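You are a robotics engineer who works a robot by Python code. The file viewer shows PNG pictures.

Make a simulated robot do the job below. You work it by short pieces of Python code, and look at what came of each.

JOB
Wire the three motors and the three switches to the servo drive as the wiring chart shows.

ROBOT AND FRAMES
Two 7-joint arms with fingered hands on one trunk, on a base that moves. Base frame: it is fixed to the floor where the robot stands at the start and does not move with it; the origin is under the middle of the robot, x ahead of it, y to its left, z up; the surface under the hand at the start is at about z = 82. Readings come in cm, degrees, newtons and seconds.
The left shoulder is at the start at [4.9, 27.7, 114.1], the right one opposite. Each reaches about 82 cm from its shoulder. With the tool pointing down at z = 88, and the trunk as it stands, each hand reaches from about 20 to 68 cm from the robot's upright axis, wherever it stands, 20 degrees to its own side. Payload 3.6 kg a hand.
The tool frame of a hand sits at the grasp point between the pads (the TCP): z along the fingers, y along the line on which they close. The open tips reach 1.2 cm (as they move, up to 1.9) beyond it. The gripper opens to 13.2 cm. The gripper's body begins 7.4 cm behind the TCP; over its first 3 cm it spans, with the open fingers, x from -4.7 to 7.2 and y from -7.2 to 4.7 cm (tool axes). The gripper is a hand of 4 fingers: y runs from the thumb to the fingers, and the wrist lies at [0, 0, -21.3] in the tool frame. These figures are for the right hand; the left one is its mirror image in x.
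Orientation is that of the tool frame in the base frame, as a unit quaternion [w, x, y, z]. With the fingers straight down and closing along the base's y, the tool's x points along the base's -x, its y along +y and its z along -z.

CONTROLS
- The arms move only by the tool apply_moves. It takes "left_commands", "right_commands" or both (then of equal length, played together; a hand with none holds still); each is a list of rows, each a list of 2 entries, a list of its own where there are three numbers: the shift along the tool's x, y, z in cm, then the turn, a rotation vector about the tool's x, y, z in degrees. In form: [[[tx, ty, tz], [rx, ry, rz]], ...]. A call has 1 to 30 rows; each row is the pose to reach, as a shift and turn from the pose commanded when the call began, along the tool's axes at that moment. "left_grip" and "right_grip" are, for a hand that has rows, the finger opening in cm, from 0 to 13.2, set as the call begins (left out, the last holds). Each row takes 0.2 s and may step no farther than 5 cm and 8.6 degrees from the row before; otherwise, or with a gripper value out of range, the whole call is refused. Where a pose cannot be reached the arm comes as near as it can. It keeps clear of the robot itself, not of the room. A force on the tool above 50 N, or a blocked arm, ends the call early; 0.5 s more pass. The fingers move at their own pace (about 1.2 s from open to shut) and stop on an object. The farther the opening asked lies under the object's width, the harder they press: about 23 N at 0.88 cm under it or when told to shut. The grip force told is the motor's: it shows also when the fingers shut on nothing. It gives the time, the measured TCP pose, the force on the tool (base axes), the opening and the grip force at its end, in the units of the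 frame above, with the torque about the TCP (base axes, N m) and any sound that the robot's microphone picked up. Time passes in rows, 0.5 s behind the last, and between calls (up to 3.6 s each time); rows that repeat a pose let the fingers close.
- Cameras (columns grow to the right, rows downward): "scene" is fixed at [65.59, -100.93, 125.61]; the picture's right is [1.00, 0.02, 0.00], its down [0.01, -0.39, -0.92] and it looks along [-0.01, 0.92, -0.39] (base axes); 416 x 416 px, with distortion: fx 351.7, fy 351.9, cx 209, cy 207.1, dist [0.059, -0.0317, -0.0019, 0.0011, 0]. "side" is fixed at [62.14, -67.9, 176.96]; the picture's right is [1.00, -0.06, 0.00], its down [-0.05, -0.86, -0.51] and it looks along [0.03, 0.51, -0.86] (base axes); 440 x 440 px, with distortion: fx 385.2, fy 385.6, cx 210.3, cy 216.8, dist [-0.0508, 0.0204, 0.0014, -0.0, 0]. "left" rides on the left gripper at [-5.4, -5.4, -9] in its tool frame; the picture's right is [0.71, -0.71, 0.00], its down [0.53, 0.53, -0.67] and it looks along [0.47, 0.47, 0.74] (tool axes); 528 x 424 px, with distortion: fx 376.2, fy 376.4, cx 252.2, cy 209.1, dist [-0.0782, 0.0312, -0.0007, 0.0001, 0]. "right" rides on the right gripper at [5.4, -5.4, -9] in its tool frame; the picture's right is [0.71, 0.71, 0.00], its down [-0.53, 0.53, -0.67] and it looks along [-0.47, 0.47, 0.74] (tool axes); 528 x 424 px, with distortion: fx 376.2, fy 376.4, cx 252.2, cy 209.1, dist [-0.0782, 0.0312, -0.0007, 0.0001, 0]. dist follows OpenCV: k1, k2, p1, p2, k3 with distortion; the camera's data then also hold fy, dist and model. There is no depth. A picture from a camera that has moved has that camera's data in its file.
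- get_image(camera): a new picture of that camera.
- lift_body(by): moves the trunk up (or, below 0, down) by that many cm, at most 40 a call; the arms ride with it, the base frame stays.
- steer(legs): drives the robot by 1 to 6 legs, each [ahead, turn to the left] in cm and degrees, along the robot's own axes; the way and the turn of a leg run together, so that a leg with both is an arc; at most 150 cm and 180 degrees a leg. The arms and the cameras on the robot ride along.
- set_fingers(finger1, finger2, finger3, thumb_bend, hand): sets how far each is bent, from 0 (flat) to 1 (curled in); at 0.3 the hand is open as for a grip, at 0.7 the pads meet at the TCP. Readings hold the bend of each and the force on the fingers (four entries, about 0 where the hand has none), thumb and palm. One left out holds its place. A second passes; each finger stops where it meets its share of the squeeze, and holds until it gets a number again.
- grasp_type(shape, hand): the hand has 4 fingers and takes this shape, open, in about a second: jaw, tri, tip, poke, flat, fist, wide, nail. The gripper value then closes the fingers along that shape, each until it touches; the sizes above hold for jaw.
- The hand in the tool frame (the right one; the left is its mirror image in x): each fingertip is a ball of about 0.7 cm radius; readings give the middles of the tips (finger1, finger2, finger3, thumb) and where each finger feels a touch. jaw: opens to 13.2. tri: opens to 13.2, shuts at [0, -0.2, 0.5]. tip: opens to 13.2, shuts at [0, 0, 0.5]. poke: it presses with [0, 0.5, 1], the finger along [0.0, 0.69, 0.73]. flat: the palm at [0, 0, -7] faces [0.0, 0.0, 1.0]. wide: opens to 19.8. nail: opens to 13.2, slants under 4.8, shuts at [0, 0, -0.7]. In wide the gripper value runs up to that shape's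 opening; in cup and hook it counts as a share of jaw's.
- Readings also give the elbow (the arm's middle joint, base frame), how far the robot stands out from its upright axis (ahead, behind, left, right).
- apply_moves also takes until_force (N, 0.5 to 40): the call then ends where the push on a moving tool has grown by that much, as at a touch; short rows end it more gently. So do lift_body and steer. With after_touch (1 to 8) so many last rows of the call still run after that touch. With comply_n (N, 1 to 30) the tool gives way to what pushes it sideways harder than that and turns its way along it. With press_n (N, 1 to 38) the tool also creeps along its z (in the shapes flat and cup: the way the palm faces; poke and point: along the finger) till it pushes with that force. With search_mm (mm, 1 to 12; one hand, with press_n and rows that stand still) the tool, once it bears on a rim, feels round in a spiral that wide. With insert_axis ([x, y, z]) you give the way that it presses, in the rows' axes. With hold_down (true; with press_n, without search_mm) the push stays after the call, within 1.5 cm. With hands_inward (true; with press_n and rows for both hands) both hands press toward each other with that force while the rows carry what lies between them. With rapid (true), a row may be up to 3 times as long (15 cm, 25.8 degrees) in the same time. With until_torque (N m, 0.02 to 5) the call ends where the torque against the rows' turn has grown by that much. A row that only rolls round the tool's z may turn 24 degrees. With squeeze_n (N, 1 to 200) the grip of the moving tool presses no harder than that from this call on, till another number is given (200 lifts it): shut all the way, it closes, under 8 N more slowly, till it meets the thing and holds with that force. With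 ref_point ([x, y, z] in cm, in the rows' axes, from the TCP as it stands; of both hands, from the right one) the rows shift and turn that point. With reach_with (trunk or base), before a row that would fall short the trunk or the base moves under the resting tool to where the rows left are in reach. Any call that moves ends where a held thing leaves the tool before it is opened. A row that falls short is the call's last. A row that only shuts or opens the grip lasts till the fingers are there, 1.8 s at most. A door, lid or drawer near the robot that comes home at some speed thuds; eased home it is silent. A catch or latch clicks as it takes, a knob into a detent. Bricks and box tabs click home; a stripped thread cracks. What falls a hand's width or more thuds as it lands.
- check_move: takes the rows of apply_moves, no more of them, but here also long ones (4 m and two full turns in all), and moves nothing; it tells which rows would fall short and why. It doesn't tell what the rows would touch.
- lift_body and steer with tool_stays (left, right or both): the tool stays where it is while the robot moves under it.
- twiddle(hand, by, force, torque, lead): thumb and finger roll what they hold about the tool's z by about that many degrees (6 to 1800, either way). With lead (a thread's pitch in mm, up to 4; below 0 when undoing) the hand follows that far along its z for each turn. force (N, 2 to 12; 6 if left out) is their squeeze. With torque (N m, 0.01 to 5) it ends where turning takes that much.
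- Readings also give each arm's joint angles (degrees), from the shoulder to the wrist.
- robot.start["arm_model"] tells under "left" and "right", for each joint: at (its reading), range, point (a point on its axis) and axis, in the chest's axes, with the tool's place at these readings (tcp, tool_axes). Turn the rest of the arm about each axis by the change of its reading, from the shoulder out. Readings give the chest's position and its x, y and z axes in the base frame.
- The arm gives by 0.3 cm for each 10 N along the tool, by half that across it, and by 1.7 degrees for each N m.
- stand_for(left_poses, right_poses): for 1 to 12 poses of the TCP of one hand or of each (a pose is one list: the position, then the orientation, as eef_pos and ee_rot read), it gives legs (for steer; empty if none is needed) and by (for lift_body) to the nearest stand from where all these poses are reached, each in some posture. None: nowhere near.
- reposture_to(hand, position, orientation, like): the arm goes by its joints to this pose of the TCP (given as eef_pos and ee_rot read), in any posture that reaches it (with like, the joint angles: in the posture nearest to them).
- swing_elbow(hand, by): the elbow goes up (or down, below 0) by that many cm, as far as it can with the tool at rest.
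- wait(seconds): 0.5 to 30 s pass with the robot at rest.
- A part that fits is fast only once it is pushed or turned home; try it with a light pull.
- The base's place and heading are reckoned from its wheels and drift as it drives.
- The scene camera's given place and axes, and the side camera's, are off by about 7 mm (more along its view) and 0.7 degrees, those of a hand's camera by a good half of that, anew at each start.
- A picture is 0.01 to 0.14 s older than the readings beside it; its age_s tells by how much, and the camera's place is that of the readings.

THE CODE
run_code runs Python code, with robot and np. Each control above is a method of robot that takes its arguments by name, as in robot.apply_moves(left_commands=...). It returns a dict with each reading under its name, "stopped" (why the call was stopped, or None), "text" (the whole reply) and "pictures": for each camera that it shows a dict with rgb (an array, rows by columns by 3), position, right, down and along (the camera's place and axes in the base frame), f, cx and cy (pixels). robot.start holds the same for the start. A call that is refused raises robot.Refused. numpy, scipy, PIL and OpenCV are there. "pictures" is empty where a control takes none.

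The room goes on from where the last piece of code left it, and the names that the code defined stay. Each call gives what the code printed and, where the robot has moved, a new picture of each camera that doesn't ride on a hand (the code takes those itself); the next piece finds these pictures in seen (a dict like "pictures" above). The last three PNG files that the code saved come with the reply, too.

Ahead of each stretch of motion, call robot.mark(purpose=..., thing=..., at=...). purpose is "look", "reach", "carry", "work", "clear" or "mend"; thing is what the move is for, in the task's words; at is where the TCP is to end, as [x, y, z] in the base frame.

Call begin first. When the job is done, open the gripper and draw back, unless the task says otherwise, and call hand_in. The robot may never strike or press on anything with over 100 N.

Request:
begin()

```text
The code runs in /workdir/runs/start0.
t: 0.0
left_eef_pos: [40.32, 11.64, 98.88]
left_ee_rot: [-0.001, 0.0, 1.0, 0.001]
left_contact_force: [-0.4, 0.2, 0.0]
left_torque: [-0.02, 0.01, 0.01]
left_width: 13.18
left_finger_force: 0.1
left_shape: jaw
left_bend: [0.3, 0.3, 0.3, 0.3]
left_finger forces: [0.1, 0.0, 0.1, 0.0, 0.0, 0.0]
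left_fingertips: [[-7.31, 0.04, 0.51], [0.02, 7.3, 0.53], [7.35, 0.0, 0.58], [-0.03, -7.37, 0.54]]
left_joint angles: [87.3, 45.3, -63.9, 109.8, -83.5, 96.8, -7.1]
left_elbow: [33.71, 39.42, 116.49]
right_eef_pos: [37.73, -30.21, 108.76]
right_ee_rot: [-0.001, 0.0, 1.0, 0.0]
right_contact_force: [0.0, -0.8, 0.3]
right_torque: [0.02, 0.0, 0.01]
right_width: 13.17
right_finger_force: 0.0
right_shape: jaw
right_bend: [0.3, 0.3, 0.3, 0.3]
right_finger forces: [0.0, 0.0, 0.0, 0.0, 0.0, 0.0]
right_fingertips: [[7.19, 0.04, 0.45], [0.03, 7.15, 0.5], [-7.22, -0.01, 0.55], [-0.13, -7.31, 0.5]]
right_joint angles: [78.3, 75.6, -42.1, 116.1, -70.2, 110.4, 153.0]
right_elbow: [23.27, -52.77, 119.42]
trunk travel left (down, up): [-40.0, 27.6]
robot x, y, heading: [0.17, -0.15, -0.0]
stands out: [48.3, 25.2, 45.6, 59.7]
chest position: [0.83, -0.05, 112.34]
chest axes: [[0.9992, 0.0, -0.0389], [0.0, 1.0, 0.0], [0.0389, 0.0, 0.9992]]
at 0 s; pictures: scene, side
```

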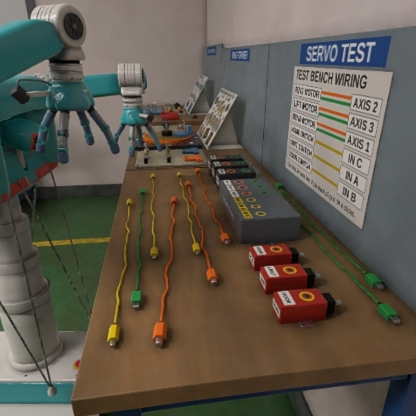

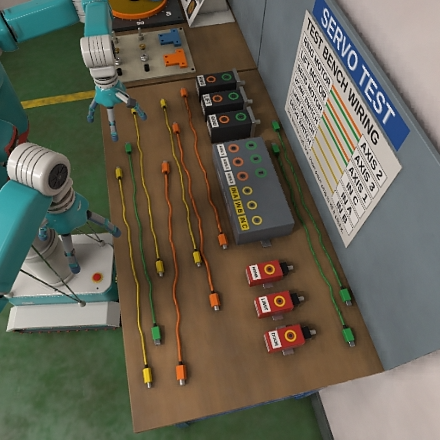

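```python
import cv2, numpy as np
from PIL import Image
print(robot.start.keys())
print(robot.start['pictures'].keys())
P={}
for c in ['scene','side','left','right']:
    r=robot.get_image(camera=c)
    print(r['text'])
    P[c]=r['pictures'][c]
    print({k:v for k,v in P[c].items() if k!='rgb'})
def save(rgb,name,s=2,box=None):
    im=Image.fromarray(rgb)
    if box: im=im.crop(box)
    im=im.resize((int(im.width*s),int(im.height*s)),Image.LANCZOS)
    im.save(name)
save(P['scene']['rgb'],'scene.png',3)
save(P['side']['rgb'],'side.png',3)
save(np.concatenate([P['left']['rgb'],P['right']['rgb']],1),'hands.png',1.7)
print(robot.start['arm_model'])
```

```text
dict_keys(['stopped', 'text', 't', 'left_eef_pos', 'left_ee_rot', 'left_contact_force', 'left_torque', 'left_width', 'left_finger_force', 'left_shape', 'left_bend', 'left_finger forces', 'left_fingertips', 'left_joint angles', 'left_elbow', 'right_eef_pos', 'right_ee_rot', 'right_contact_force', 'right_torque', 'right_width', 'right_finger_force', 'right_shape', 'right_bend', 'right_finger forces', 'right_fingertips', 'right_joint angles', 'right_elbow', 'trunk travel left (down, up)', 'robot x, y, heading', 'stands out', 'chest position', 'chest axes', 'pictures', 'arm_model'])
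dict_keys(['scene', 'right', 'left', 'side'])
taken
{'position': array([  65.59, -100.93,  125.61]), 'right': array([0.9999, 0.0159, 0.    ]), 'down': array([ 0.0062, -0.3908, -0.9204]), 'along': array([-0.0146,  0.9203, -0.3909]), 'f': 351.7, 'cx': 209.0, 'cy': 207.1, 'fy': 351.9, 'dist': array([ 0.059 , -0.0317, -0.0019,  0.0011,  0.    ]), 'model': 'radial', 'age_s': 0.04}
taken
{'position': array([ 62.14, -67.9 , 176.96]), 'right': array([ 0.9983, -0.0578,  0.    ]), 'down': array([-0.0497, -0.8586, -0.5102]), 'along': array([ 0.0295,  0.5093, -0.8601]), 'f': 385.2, 'cx': 210.3, 'cy': 216.8, 'fy': 385.6, 'dist': array([-0.0508,  0.0204,  0.0014, -0.    ,  0.    ]), 'model': 'radial', 'age_s': 0.039}
taken
{'position': array([ 45.67,   6.2 , 107.9 ]), 'right': array([-0.7065, -0.7078,  0.0009]), 'down': array([-0.5251,  0.525 ,  0.6698]), 'along': array([-0.4745,  0.4727, -0.7426]), 'f': 376.2, 'cx': 252.2, 'cy': 209.1, 'fy': 376.4, 'dist': array([-0.0782,  0.0312, -0.0007,  0.0001,  0.    ]), 'model': 'radial', 'age_s': 0.028}
taken
{'position': array([ 32.32, -35.58, 117.76]), 'right': array([-7.071e-01,  7.071e-01,  5.000e-04]), 'down': array([0.5272, 0.5267, 0.6668]), 'along': array([ 0.4712,  0.4717, -0.7453]), 'f': 376.2, 'cx': 252.2, 'cy': 209.1, 'fy': 376.4, 'dist': array([-0.0782,  0.0312, -0.0007,  0.0001,  0.    ]), 'model': 'radial', 'age_s': 0.026}
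{'left': {'at': [87.28, 45.28, -63.86, 109.82, -83.48, 96.84, -7.09], 'range': [[-66.0, 170.0], [-23.0, 147.0], [-147.0, 147.0], [2.0, 144.0], [-164.0, 164.0], [-115.0, 115.0], [-172.0, 172.0]], 'point': [[1.89, 21.46, 0.15], [3.9, 27.7, 1.98], [12.15, 32.02, 2.91], [32.68, 39.55, 5.59], [36.62, 30.87, 7.17], [38.93, 11.57, 9.59], [39.15, 11.57, 4.1]], 'axis': [[0.0003, -0.9553, -0.2955], [0.0466, -0.2952, 0.9543], [-0.8812, -0.4622, -0.0999], [0.1655, -0.1035, -0.9808], [-0.1179, 0.9853, -0.1239], [0.9916, 0.1235, 0.0385], [-0.0388, 0.0001, 0.9992]], 'slides': [False, False, False, False, False, False, False], 'tcp': [39.76, 11.57, -11.68], 'tool_axes': [[-0.9992, -0.0001, -0.0388], [-0.0001, 1.0, -0.0001], [0.0388, -0.0001, -0.9992]]}, 'right': {'at': [78.28, 75.64, -42.08, 116.13, -70.25, 110.41, 153.0], 'range': [[-66.0, 170.0], [-23.0, 147.0], [-147.0, 147.0], [2.0, 144.0], [-164.0, 164.0], [-115.0, 115.0], [-172.0, 172.0]], 'point': [[1.89, -21.46, 0.15], [3.86, -27.79, 1.68], [8.65, -35.7, 3.09], [21.91, -52.66, 7.79], [27.95, -46.52, 12.16], [36.01, -30.16, 19.31], [36.22, -30.16, 13.81]], 'axis': [[-0.0003, -0.9553, 0.2955], [-0.2023, -0.2894, -0.9356], [0.5121, -0.8456, 0.1508], [-0.484, -0.1391, 0.8639], [0.4115, 0.8351, 0.365], [-0.8904, 0.4539, -0.0346], [0.0388, 0.0, -0.9992]], 'slides': [False, False, False, False, False, False, False], 'tcp': [36.84, -30.16, -1.96], 'tool_axes': [[-0.9992, -0.0002, -0.0388], [-0.0002, 1.0, 0.0], [0.0388, 0.0, -0.9992]]}}
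at 0 s; pictures: scene.png, side.png, hands.png
```

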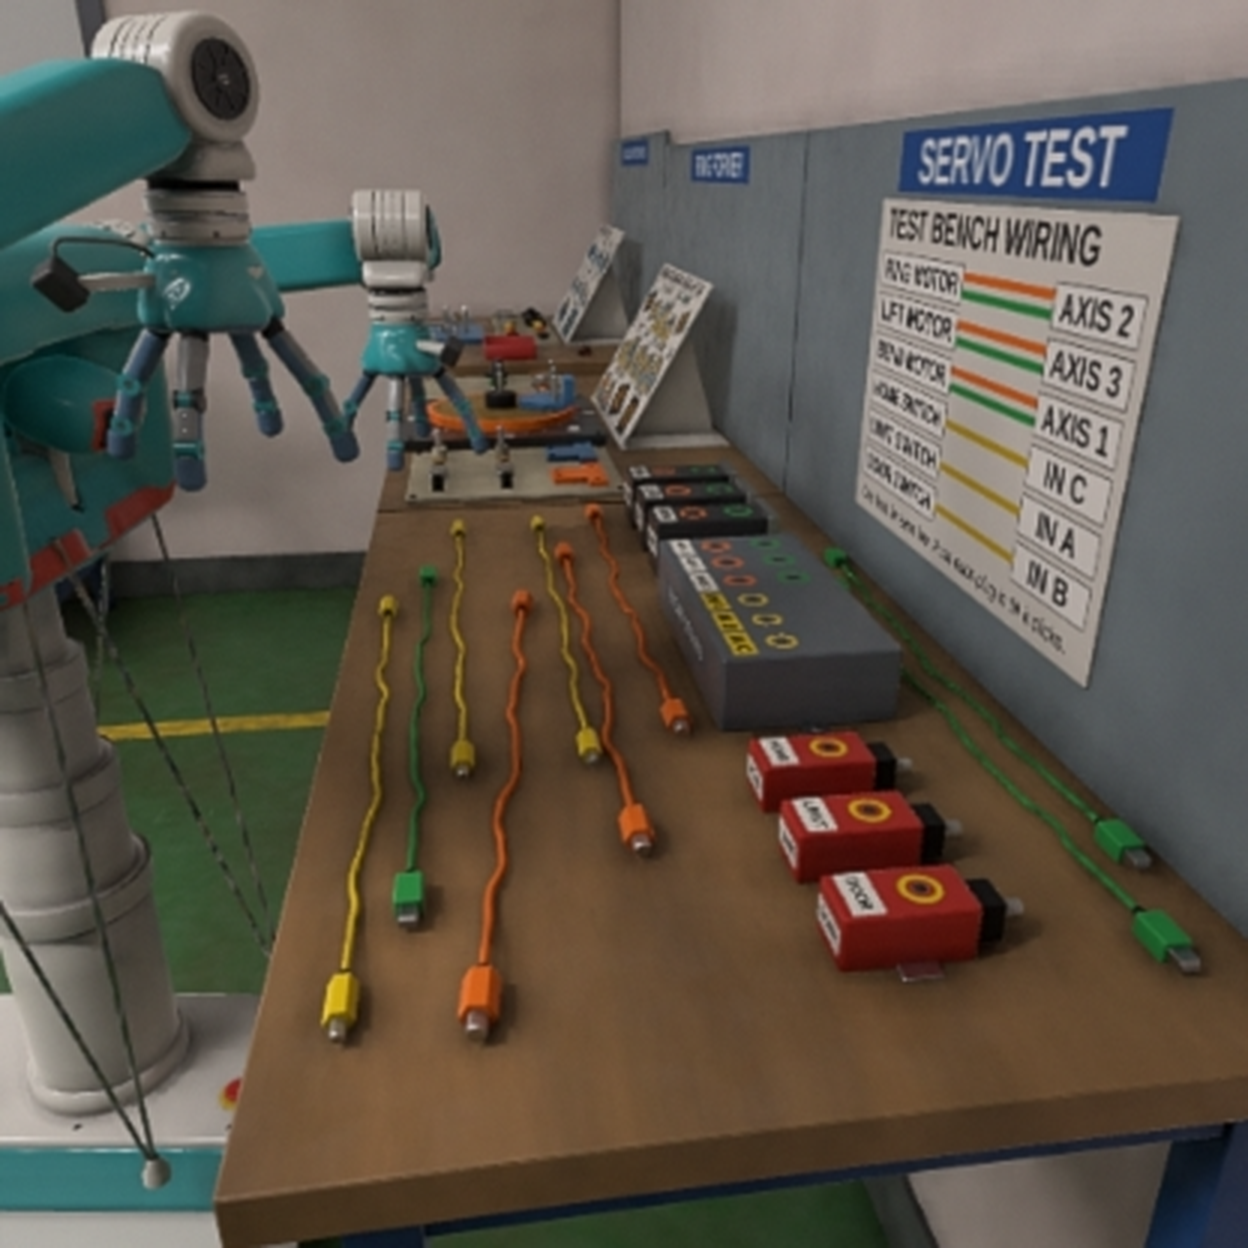

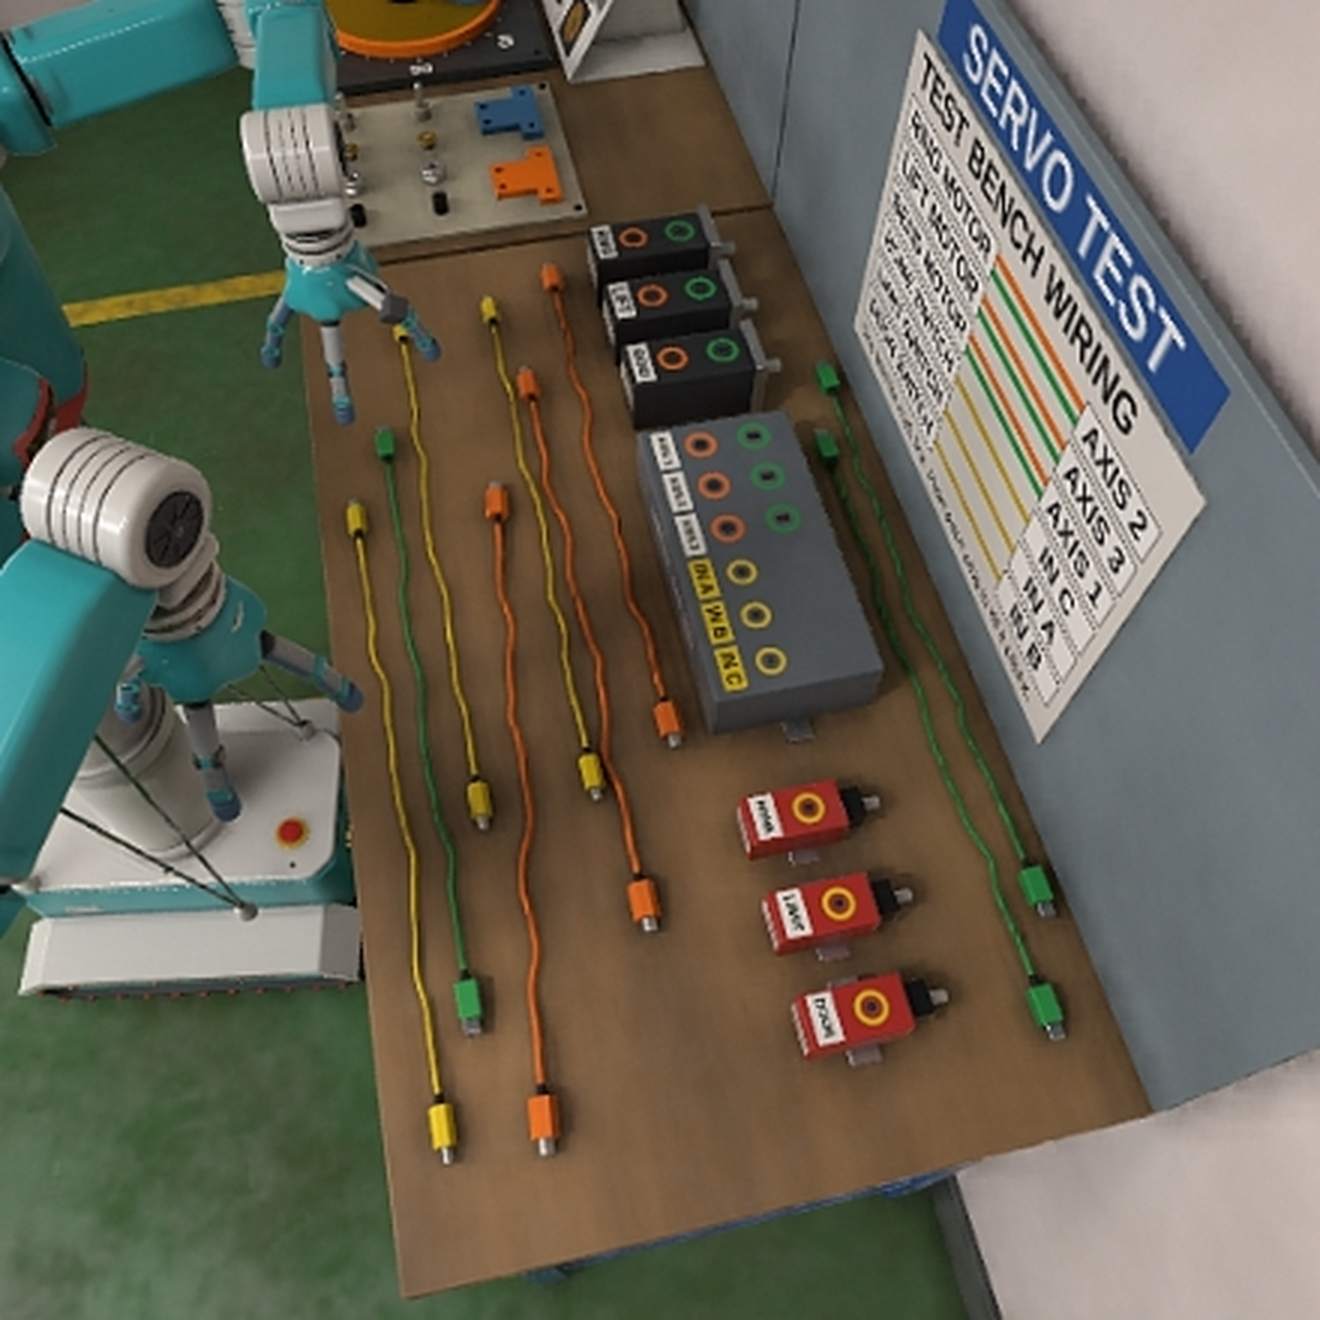

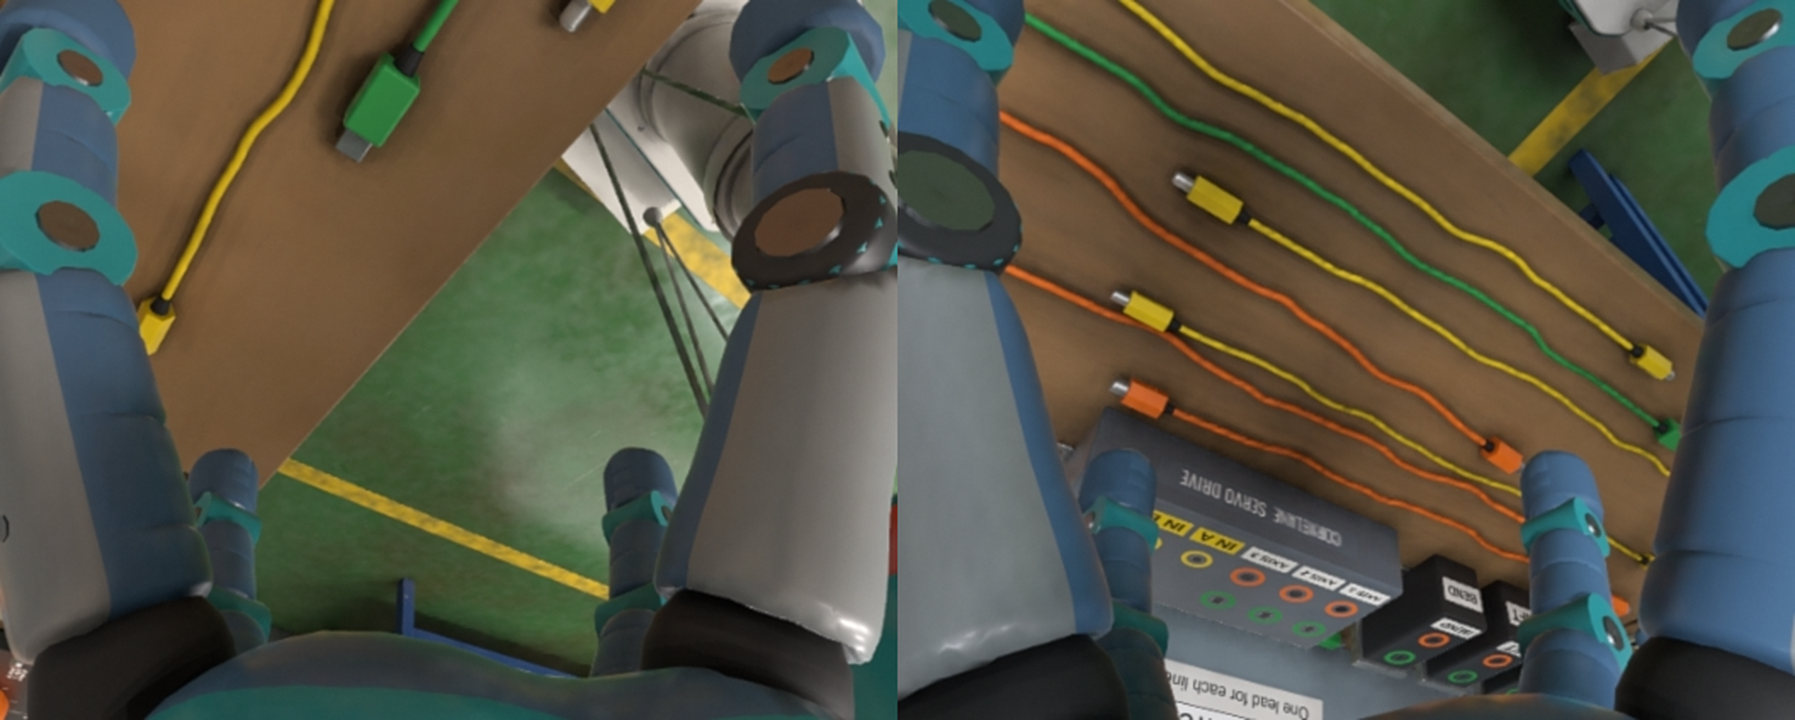

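```python
def grab(c,n=6):
    ims=[]
    for i in range(n):
        p=robot.get_image(camera=c)['pictures'][c]; ims.append(p['rgb'].astype(np.float32))
    p=dict(p); p['rgb']=np.clip(np.mean(ims,0)+.5,0,255).astype(np.uint8)
    return p
for c in P: P[c]=grab(c,10)
P0=dict(P)
def K(p): return np.array([[p['f'],0,p['cx']],[0,p['fy'],p['cy']],[0,0,1.]])
def Rc(p): return np.array([p['right'],p['down'],p['along']],float)
def proj(p,X):
    X=np.atleast_2d(np.array(X,float))
    Xc=(X-p['position'])@Rc(p).T
    x=Xc[:,0]/Xc[:,2]; y=Xc[:,1]/Xc[:,2]
    k1,k2,p1,p2,k3=p['dist']; r2=x*x+y*y
    d=1+k1*r2+k2*r2**2+k3*r2**3
    xd=x*d+2*p1*x*y+p2*(r2+2*x*x); yd=y*d+p1*(r2+2*y*y)+2*p2*x*y
    return np.stack([p['f']*xd+p['cx'],p['fy']*yd+p['cy']],1)
def ray(p,uv):
    uv=np.array(uv,float).reshape(-1,1,2)
    n=cv2.undistortPoints(uv,K(p),np.array(p['dist'],float)).reshape(-1,2)
    d=np.c_[n,np.ones(len(n))]@Rc(p)
    return d/np.linalg.norm(d,axis=1,keepdims=True)
def onz(p,uv,z):
    d=ray(p,uv); t=(z-p['position'][2])/d[:,2]
    return p['position']+d*t[:,None]
def tri(obs):
    A=np.zeros((3,3));b=np.zeros(3)
    for p,uv in obs:
        d=ray(p,uv)[0]; M=np.eye(3)-np.outer(d,d); A+=M;b+=M@p['position']
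    X=np.linalg.solve(A,b)
    return X,[np.round(proj(p,X)[0]-uv,1) for p,uv in obs]
def warp(p,o,u,v,w,h,s):
    ii,jj=np.meshgrid(np.arange(int(w*s)),np.arange(int(h*s)))
    X=np.array(o)[None]+ii.reshape(-1,1)/s*np.array(u)[None]+jj.reshape(-1,1)/s*np.array(v)[None]
    uv=proj(p,X).astype(np.float32).reshape(int(h*s),int(w*s),2)
    return cv2.remap(p['rgb'],uv[...,0],uv[...,1],cv2.INTER_CUBIC)
save(P['scene']['rgb'],'a.png',7,(275,55,405,235))
save(P['side']['rgb'],'b.png',6,(185,55,330,260))
save(P['right']['rgb'],'c.png',4,(100,230,400,424))
```

```text
at 0 s; pictures: a.png, b.png, c.png
```

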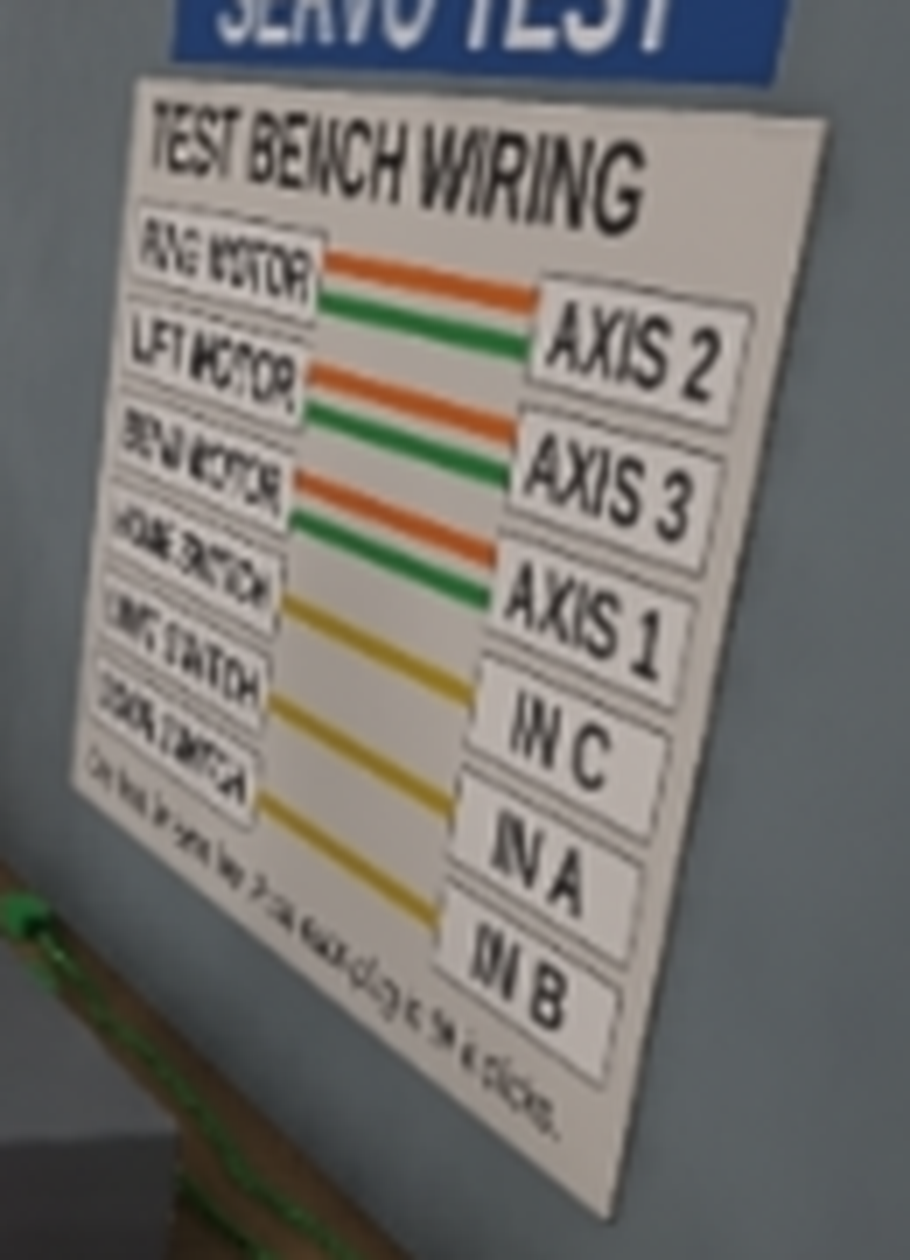

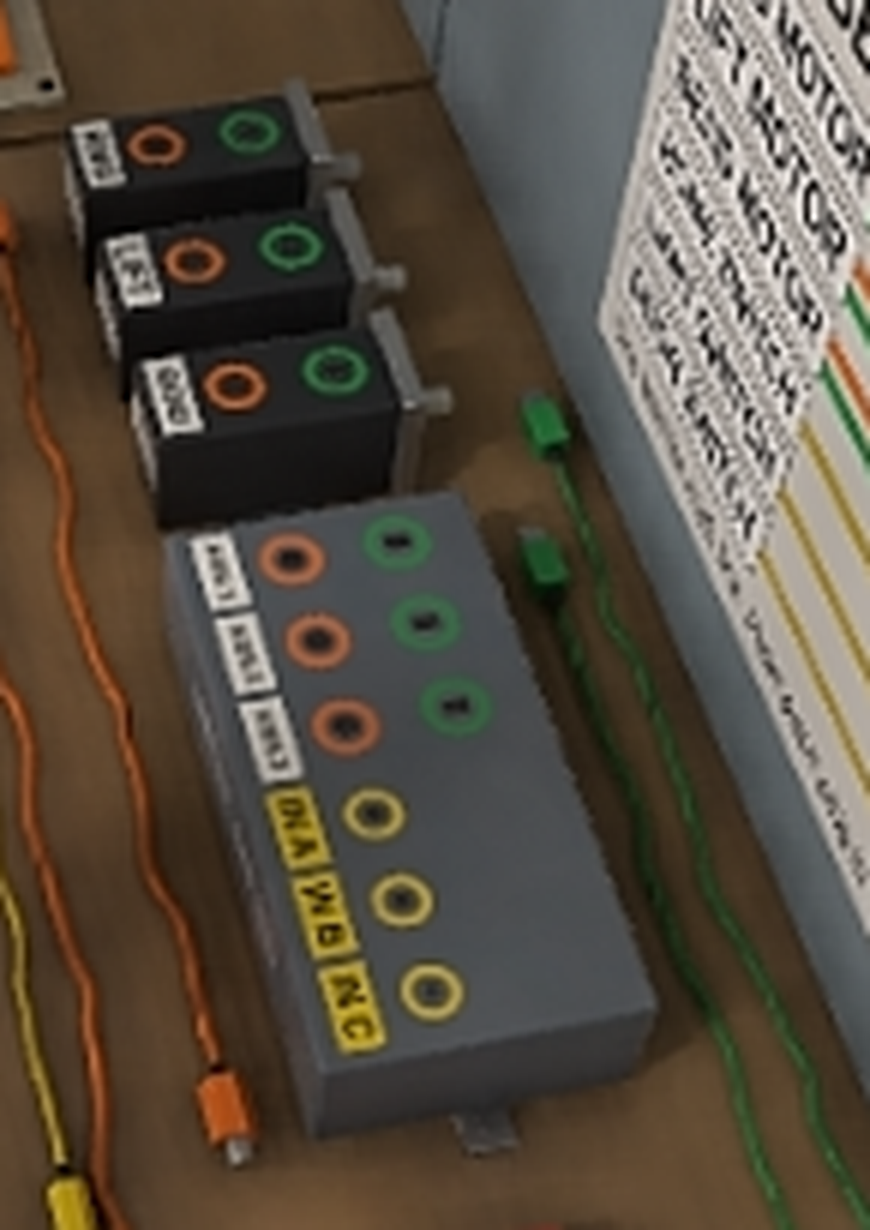

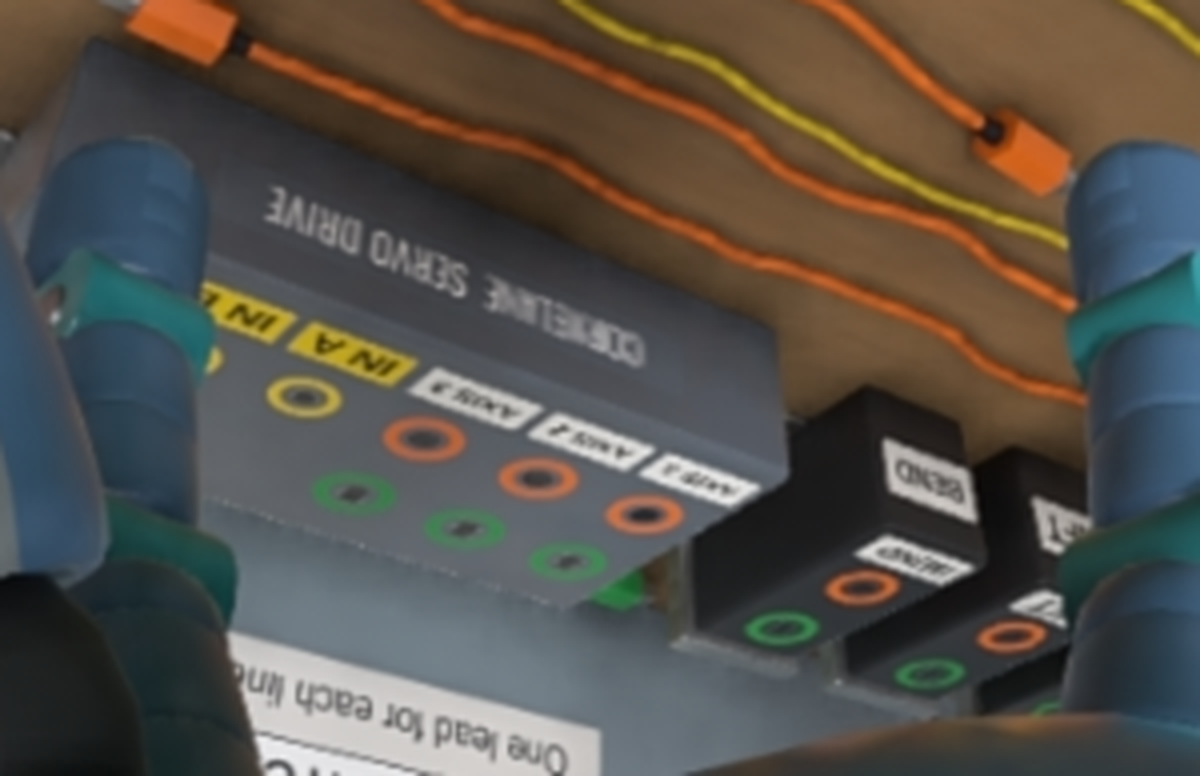

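```python
from PIL import ImageDraw
def zoom(p,box,s,name=None,step=10,pts=None):
    rgb=p['rgb'] if isinstance(p,dict) else p
    im=Image.fromarray(rgb).crop(box); im=im.resize((int(im.width*s),int(im.height*s)),Image.BICUBIC)
    d=ImageDraw.Draw(im)
    if step:
        for x in range((box[0]//step+1)*step,box[2],step):
            X=(x-box[0]+.5)*s; d.line([X,0,X,8],fill=(255,255,255)); d.text((X+2,8),str(x),fill=(255,255,255))
        for y in range((box[1]//step+1)*step,box[3],step):
            Y=(y-box[1]+.5)*s; d.line([0,Y,8,Y],fill=(255,255,255)); d.text((10,Y-5),str(y),fill=(255,255,255))
    if pts is not None:
        for u,v in pts:
            X=(u-box[0]+.5)*s;Y=(v-box[1]+.5)*s; d.line([X-4,Y,X+4,Y],fill=(0,255,255)); d.line([X,Y-4,X,Y+4],fill=(0,255,255))
    if name: im.save(name)
    return im
zoom(P['scene'],(195,140,345,340),6,'a.png')
zoom(P['left'],(170,0,400,120),6,'b.png')
zoom(P['right'],(110,80,260,260),7,'c.png')
```

```text
at 0 s; pictures: a.png, b.png, c.png
```

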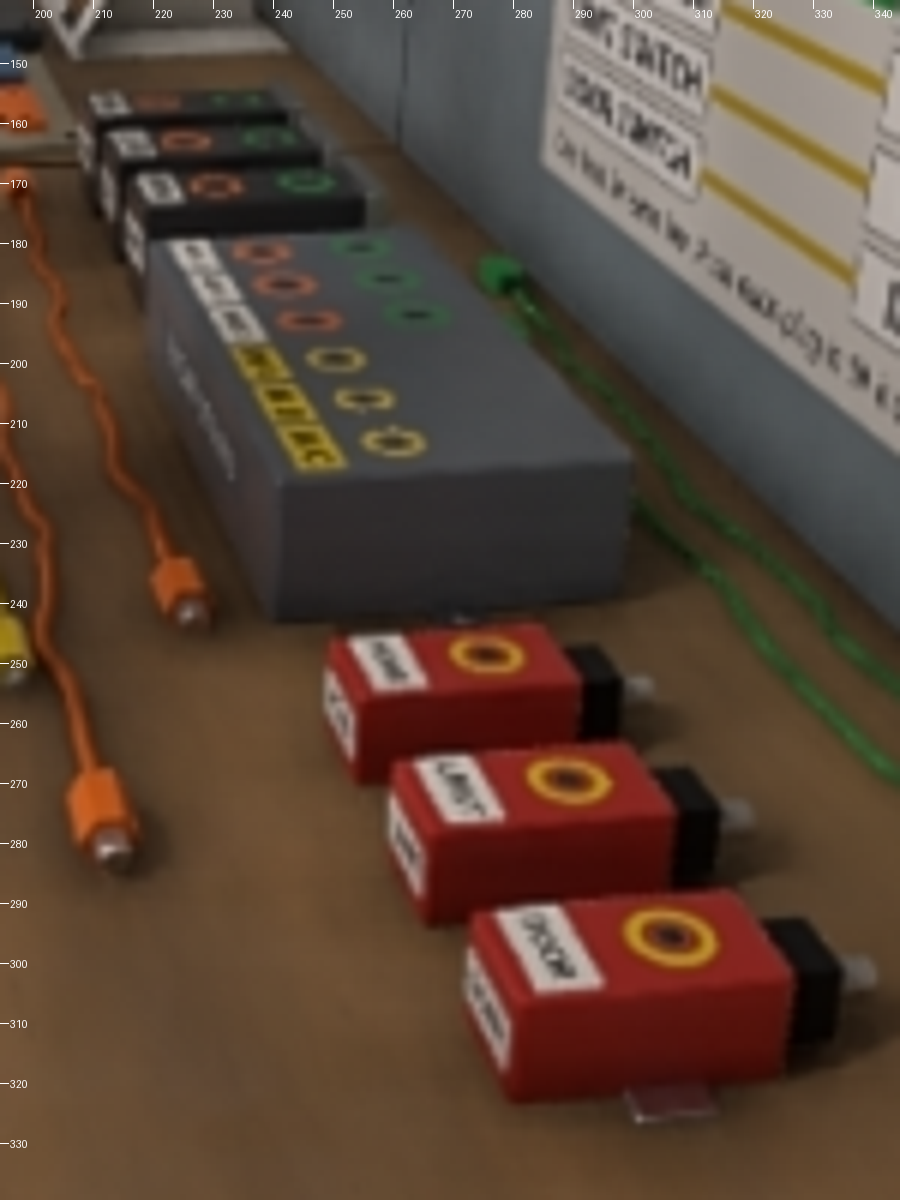

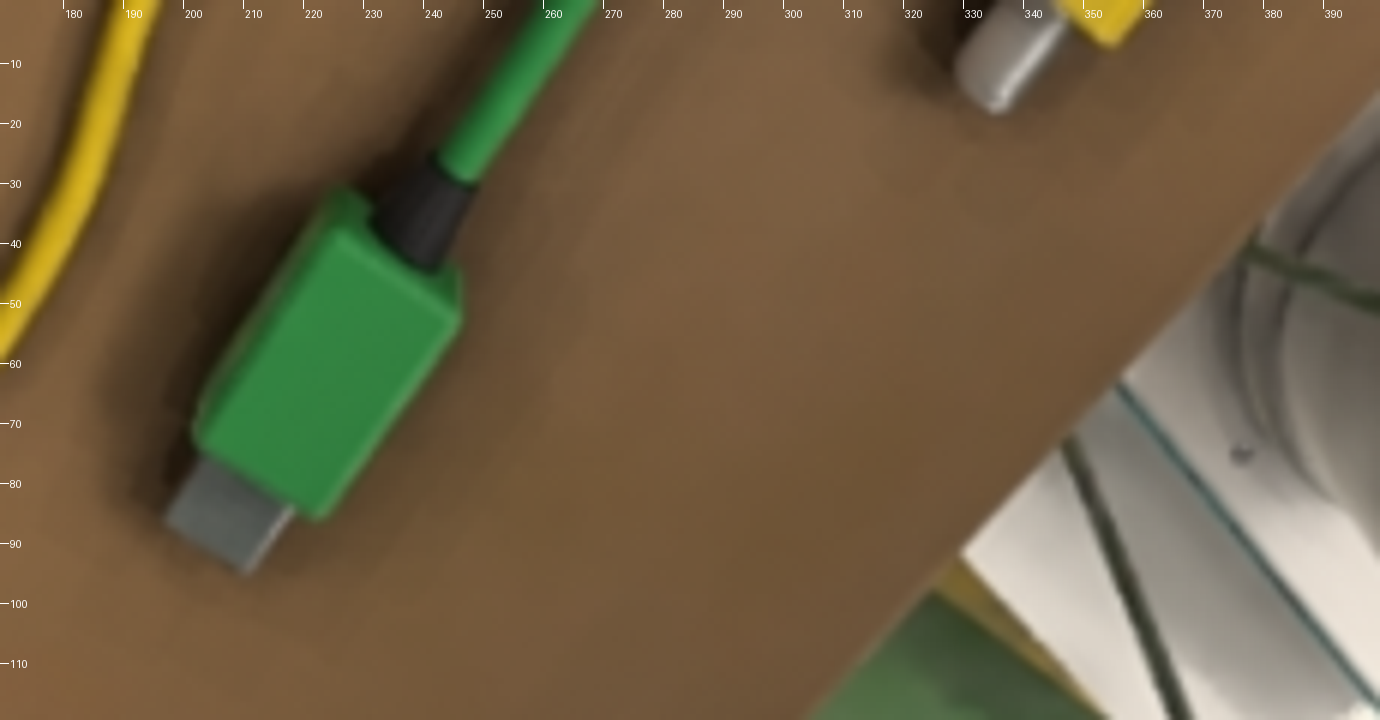

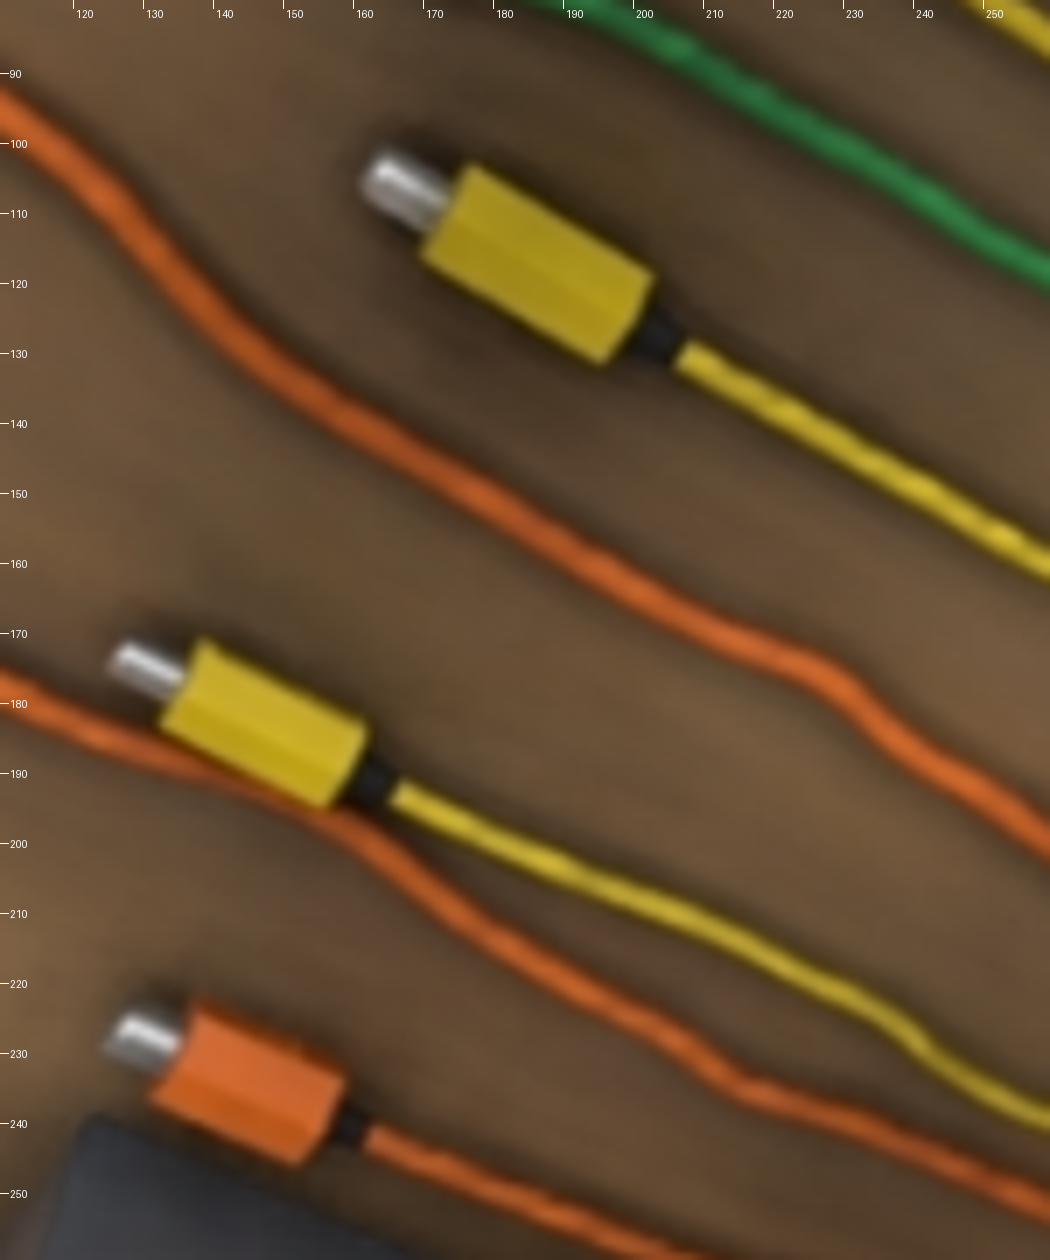

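```python
def z2(x,y,box,s): return (box[0]+x/s-.5, box[1]+y/s-.5)
sb=(185,55);cb=(195,140);rb=(100,230)
obs={}
S=lambda x,y:z2(x,y,sb,6); C=lambda x,y:z2(x,y,cb,6); Rr=lambda x,y:z2(x,y,rb,4)
obs['RINGo']={'side':S(157,146),'scene':C(158,101)}
obs['RINGg']={'side':S(249,132),'scene':C(235,98)}
obs['LIFTo']={'side':S(194,261),'scene':C(185,141),'right':Rr(1011,636)}
obs['LIFTg']={'side':S(291,246),'scene':C(268,137),'right':Rr(929,674)}
obs['BENDo']={'side':S(235,386),'scene':C(216,186),'right':Rr(862,587)}
obs['BENDg']={'side':S(335,370),'scene':C(306,181),'right':Rr(781,629)}
obs['A1o']={'side':S(291,559),'scene':C(260,251),'right':Rr(645,514)}
obs['A1g']={'side':S(397,541),'scene':C(359,246),'right':Rr(568,562)}
obs['A2o']={'side':S(318,641),'scene':C(284,285),'right':Rr(538,479)}
obs['A2g']={'side':S(426,622),'scene':C(386,279),'right':Rr(465,529)}
obs['A3o']={'side':S(346,726),'scene':C(309,320),'right':Rr(425,439)}
obs['A3g']={'side':S(456,706),'scene':C(416,315),'right':Rr(353,494)}
obs['INA']={'side':S(374,813),'scene':C(335,359),'right':Rr(304,397)}
obs['INB']={'side':S(402,900),'scene':C(363,399)}
obs['INC']={'side':S(432,991),'scene':C(394,442)}
T=lambda x,y:z2(x,y,(0,0),3)
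obs['HOME']={'side':T(807.5,807.5),'scene':C(486,654)}
obs['LIMIT']={'side':T(838.5,903.5),'scene':C(568,780)}
obs['DOOR']={'side':T(871,1007),'scene':C(671,936)}
for k,o in obs.items():
    X,res=tri([(P[c],np.array(uv)) for c,uv in o.items()]); print(k,X.round(2),res)
zoom(P['side'],(100,80,240,290),6,'a.png')
zoom(P['side'],(120,240,370,400),5.5,'b.png')
zoom(P['scene'],(95,160,245,360),6,'c.png')
```

```text
RINGo [68.32 39.12 88.58] [array([-0.4,  0.1]), array([ 0.4, -0. ])]
RINGg [73.61 40.04 88.57] [array([-0.5,  0.1]), array([ 0.5, -0. ])]
LIFTo [69.9  29.37 88.47] [array([-0.1,  0.8]), array([0.4, 0.2]), array([1.3, 1.4])]
LIFTg [75.26 30.09 88.57] [array([-0.2,  0.9]), array([0.5, 0.2]), array([1.4, 1.5])]
BENDo [71.45 19.84 88.46] [array([0. , 0.8]), array([0.3, 0.2]), array([1.2, 1.4])]
BENDg [76.82 20.55 88.56] [array([0.1, 0.9]), array([0.3, 0.2]), array([1.3, 1.5])]
A1o [73.31  7.73 88.53] [array([-0. ,  0.9]), array([0.3, 0.2]), array([1.3, 1.6])]
A1g [78.73  8.54 88.57] [array([0., 1.]), array([0.2, 0.2]), array([1.3, 1.6])]
A2o [74.21  2.49 88.51] [array([0.1, 0.9]), array([0.1, 0.1]), array([1.2, 1.4])]
A2g [79.58  3.32 88.55] [array([0.1, 1. ]), array([0.2, 0.2]), array([1.2, 1.5])]
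A3o [75.05 -2.71 88.51] [array([0.1, 1. ]), array([0. , 0.2]), array([1.2, 1.6])]
A3g [80.43 -1.94 88.57] [array([0.2, 1.2]), array([0.1, 0. ]), array([1.4, 1.5])]
INA [75.85 -7.86 88.54] [array([0.2, 1.2]), array([0. , 0.1]), array([1.5, 1.7])]
INB [ 76.68 -12.16  88.31] [array([0.2, 0. ]), array([-0.2,  0. ])]
INC [ 77.49 -17.02  88.33] [array([0.3, 0. ]), array([-0.3,  0. ])]
HOME [ 79.55 -29.88  85.2 ] [array([0.7, 0. ]), array([-0.8,  0. ])]
LIMIT [ 80.98 -38.46  85.15] [array([0.8, 0. ]), array([-0.9,  0. ])]
DOOR [ 82.39 -46.96  85.1 ] [array([1.1, 0.1]), array([-1.4,  0. ])]
at 0 s; pictures: a.png, b.png, c.png
```

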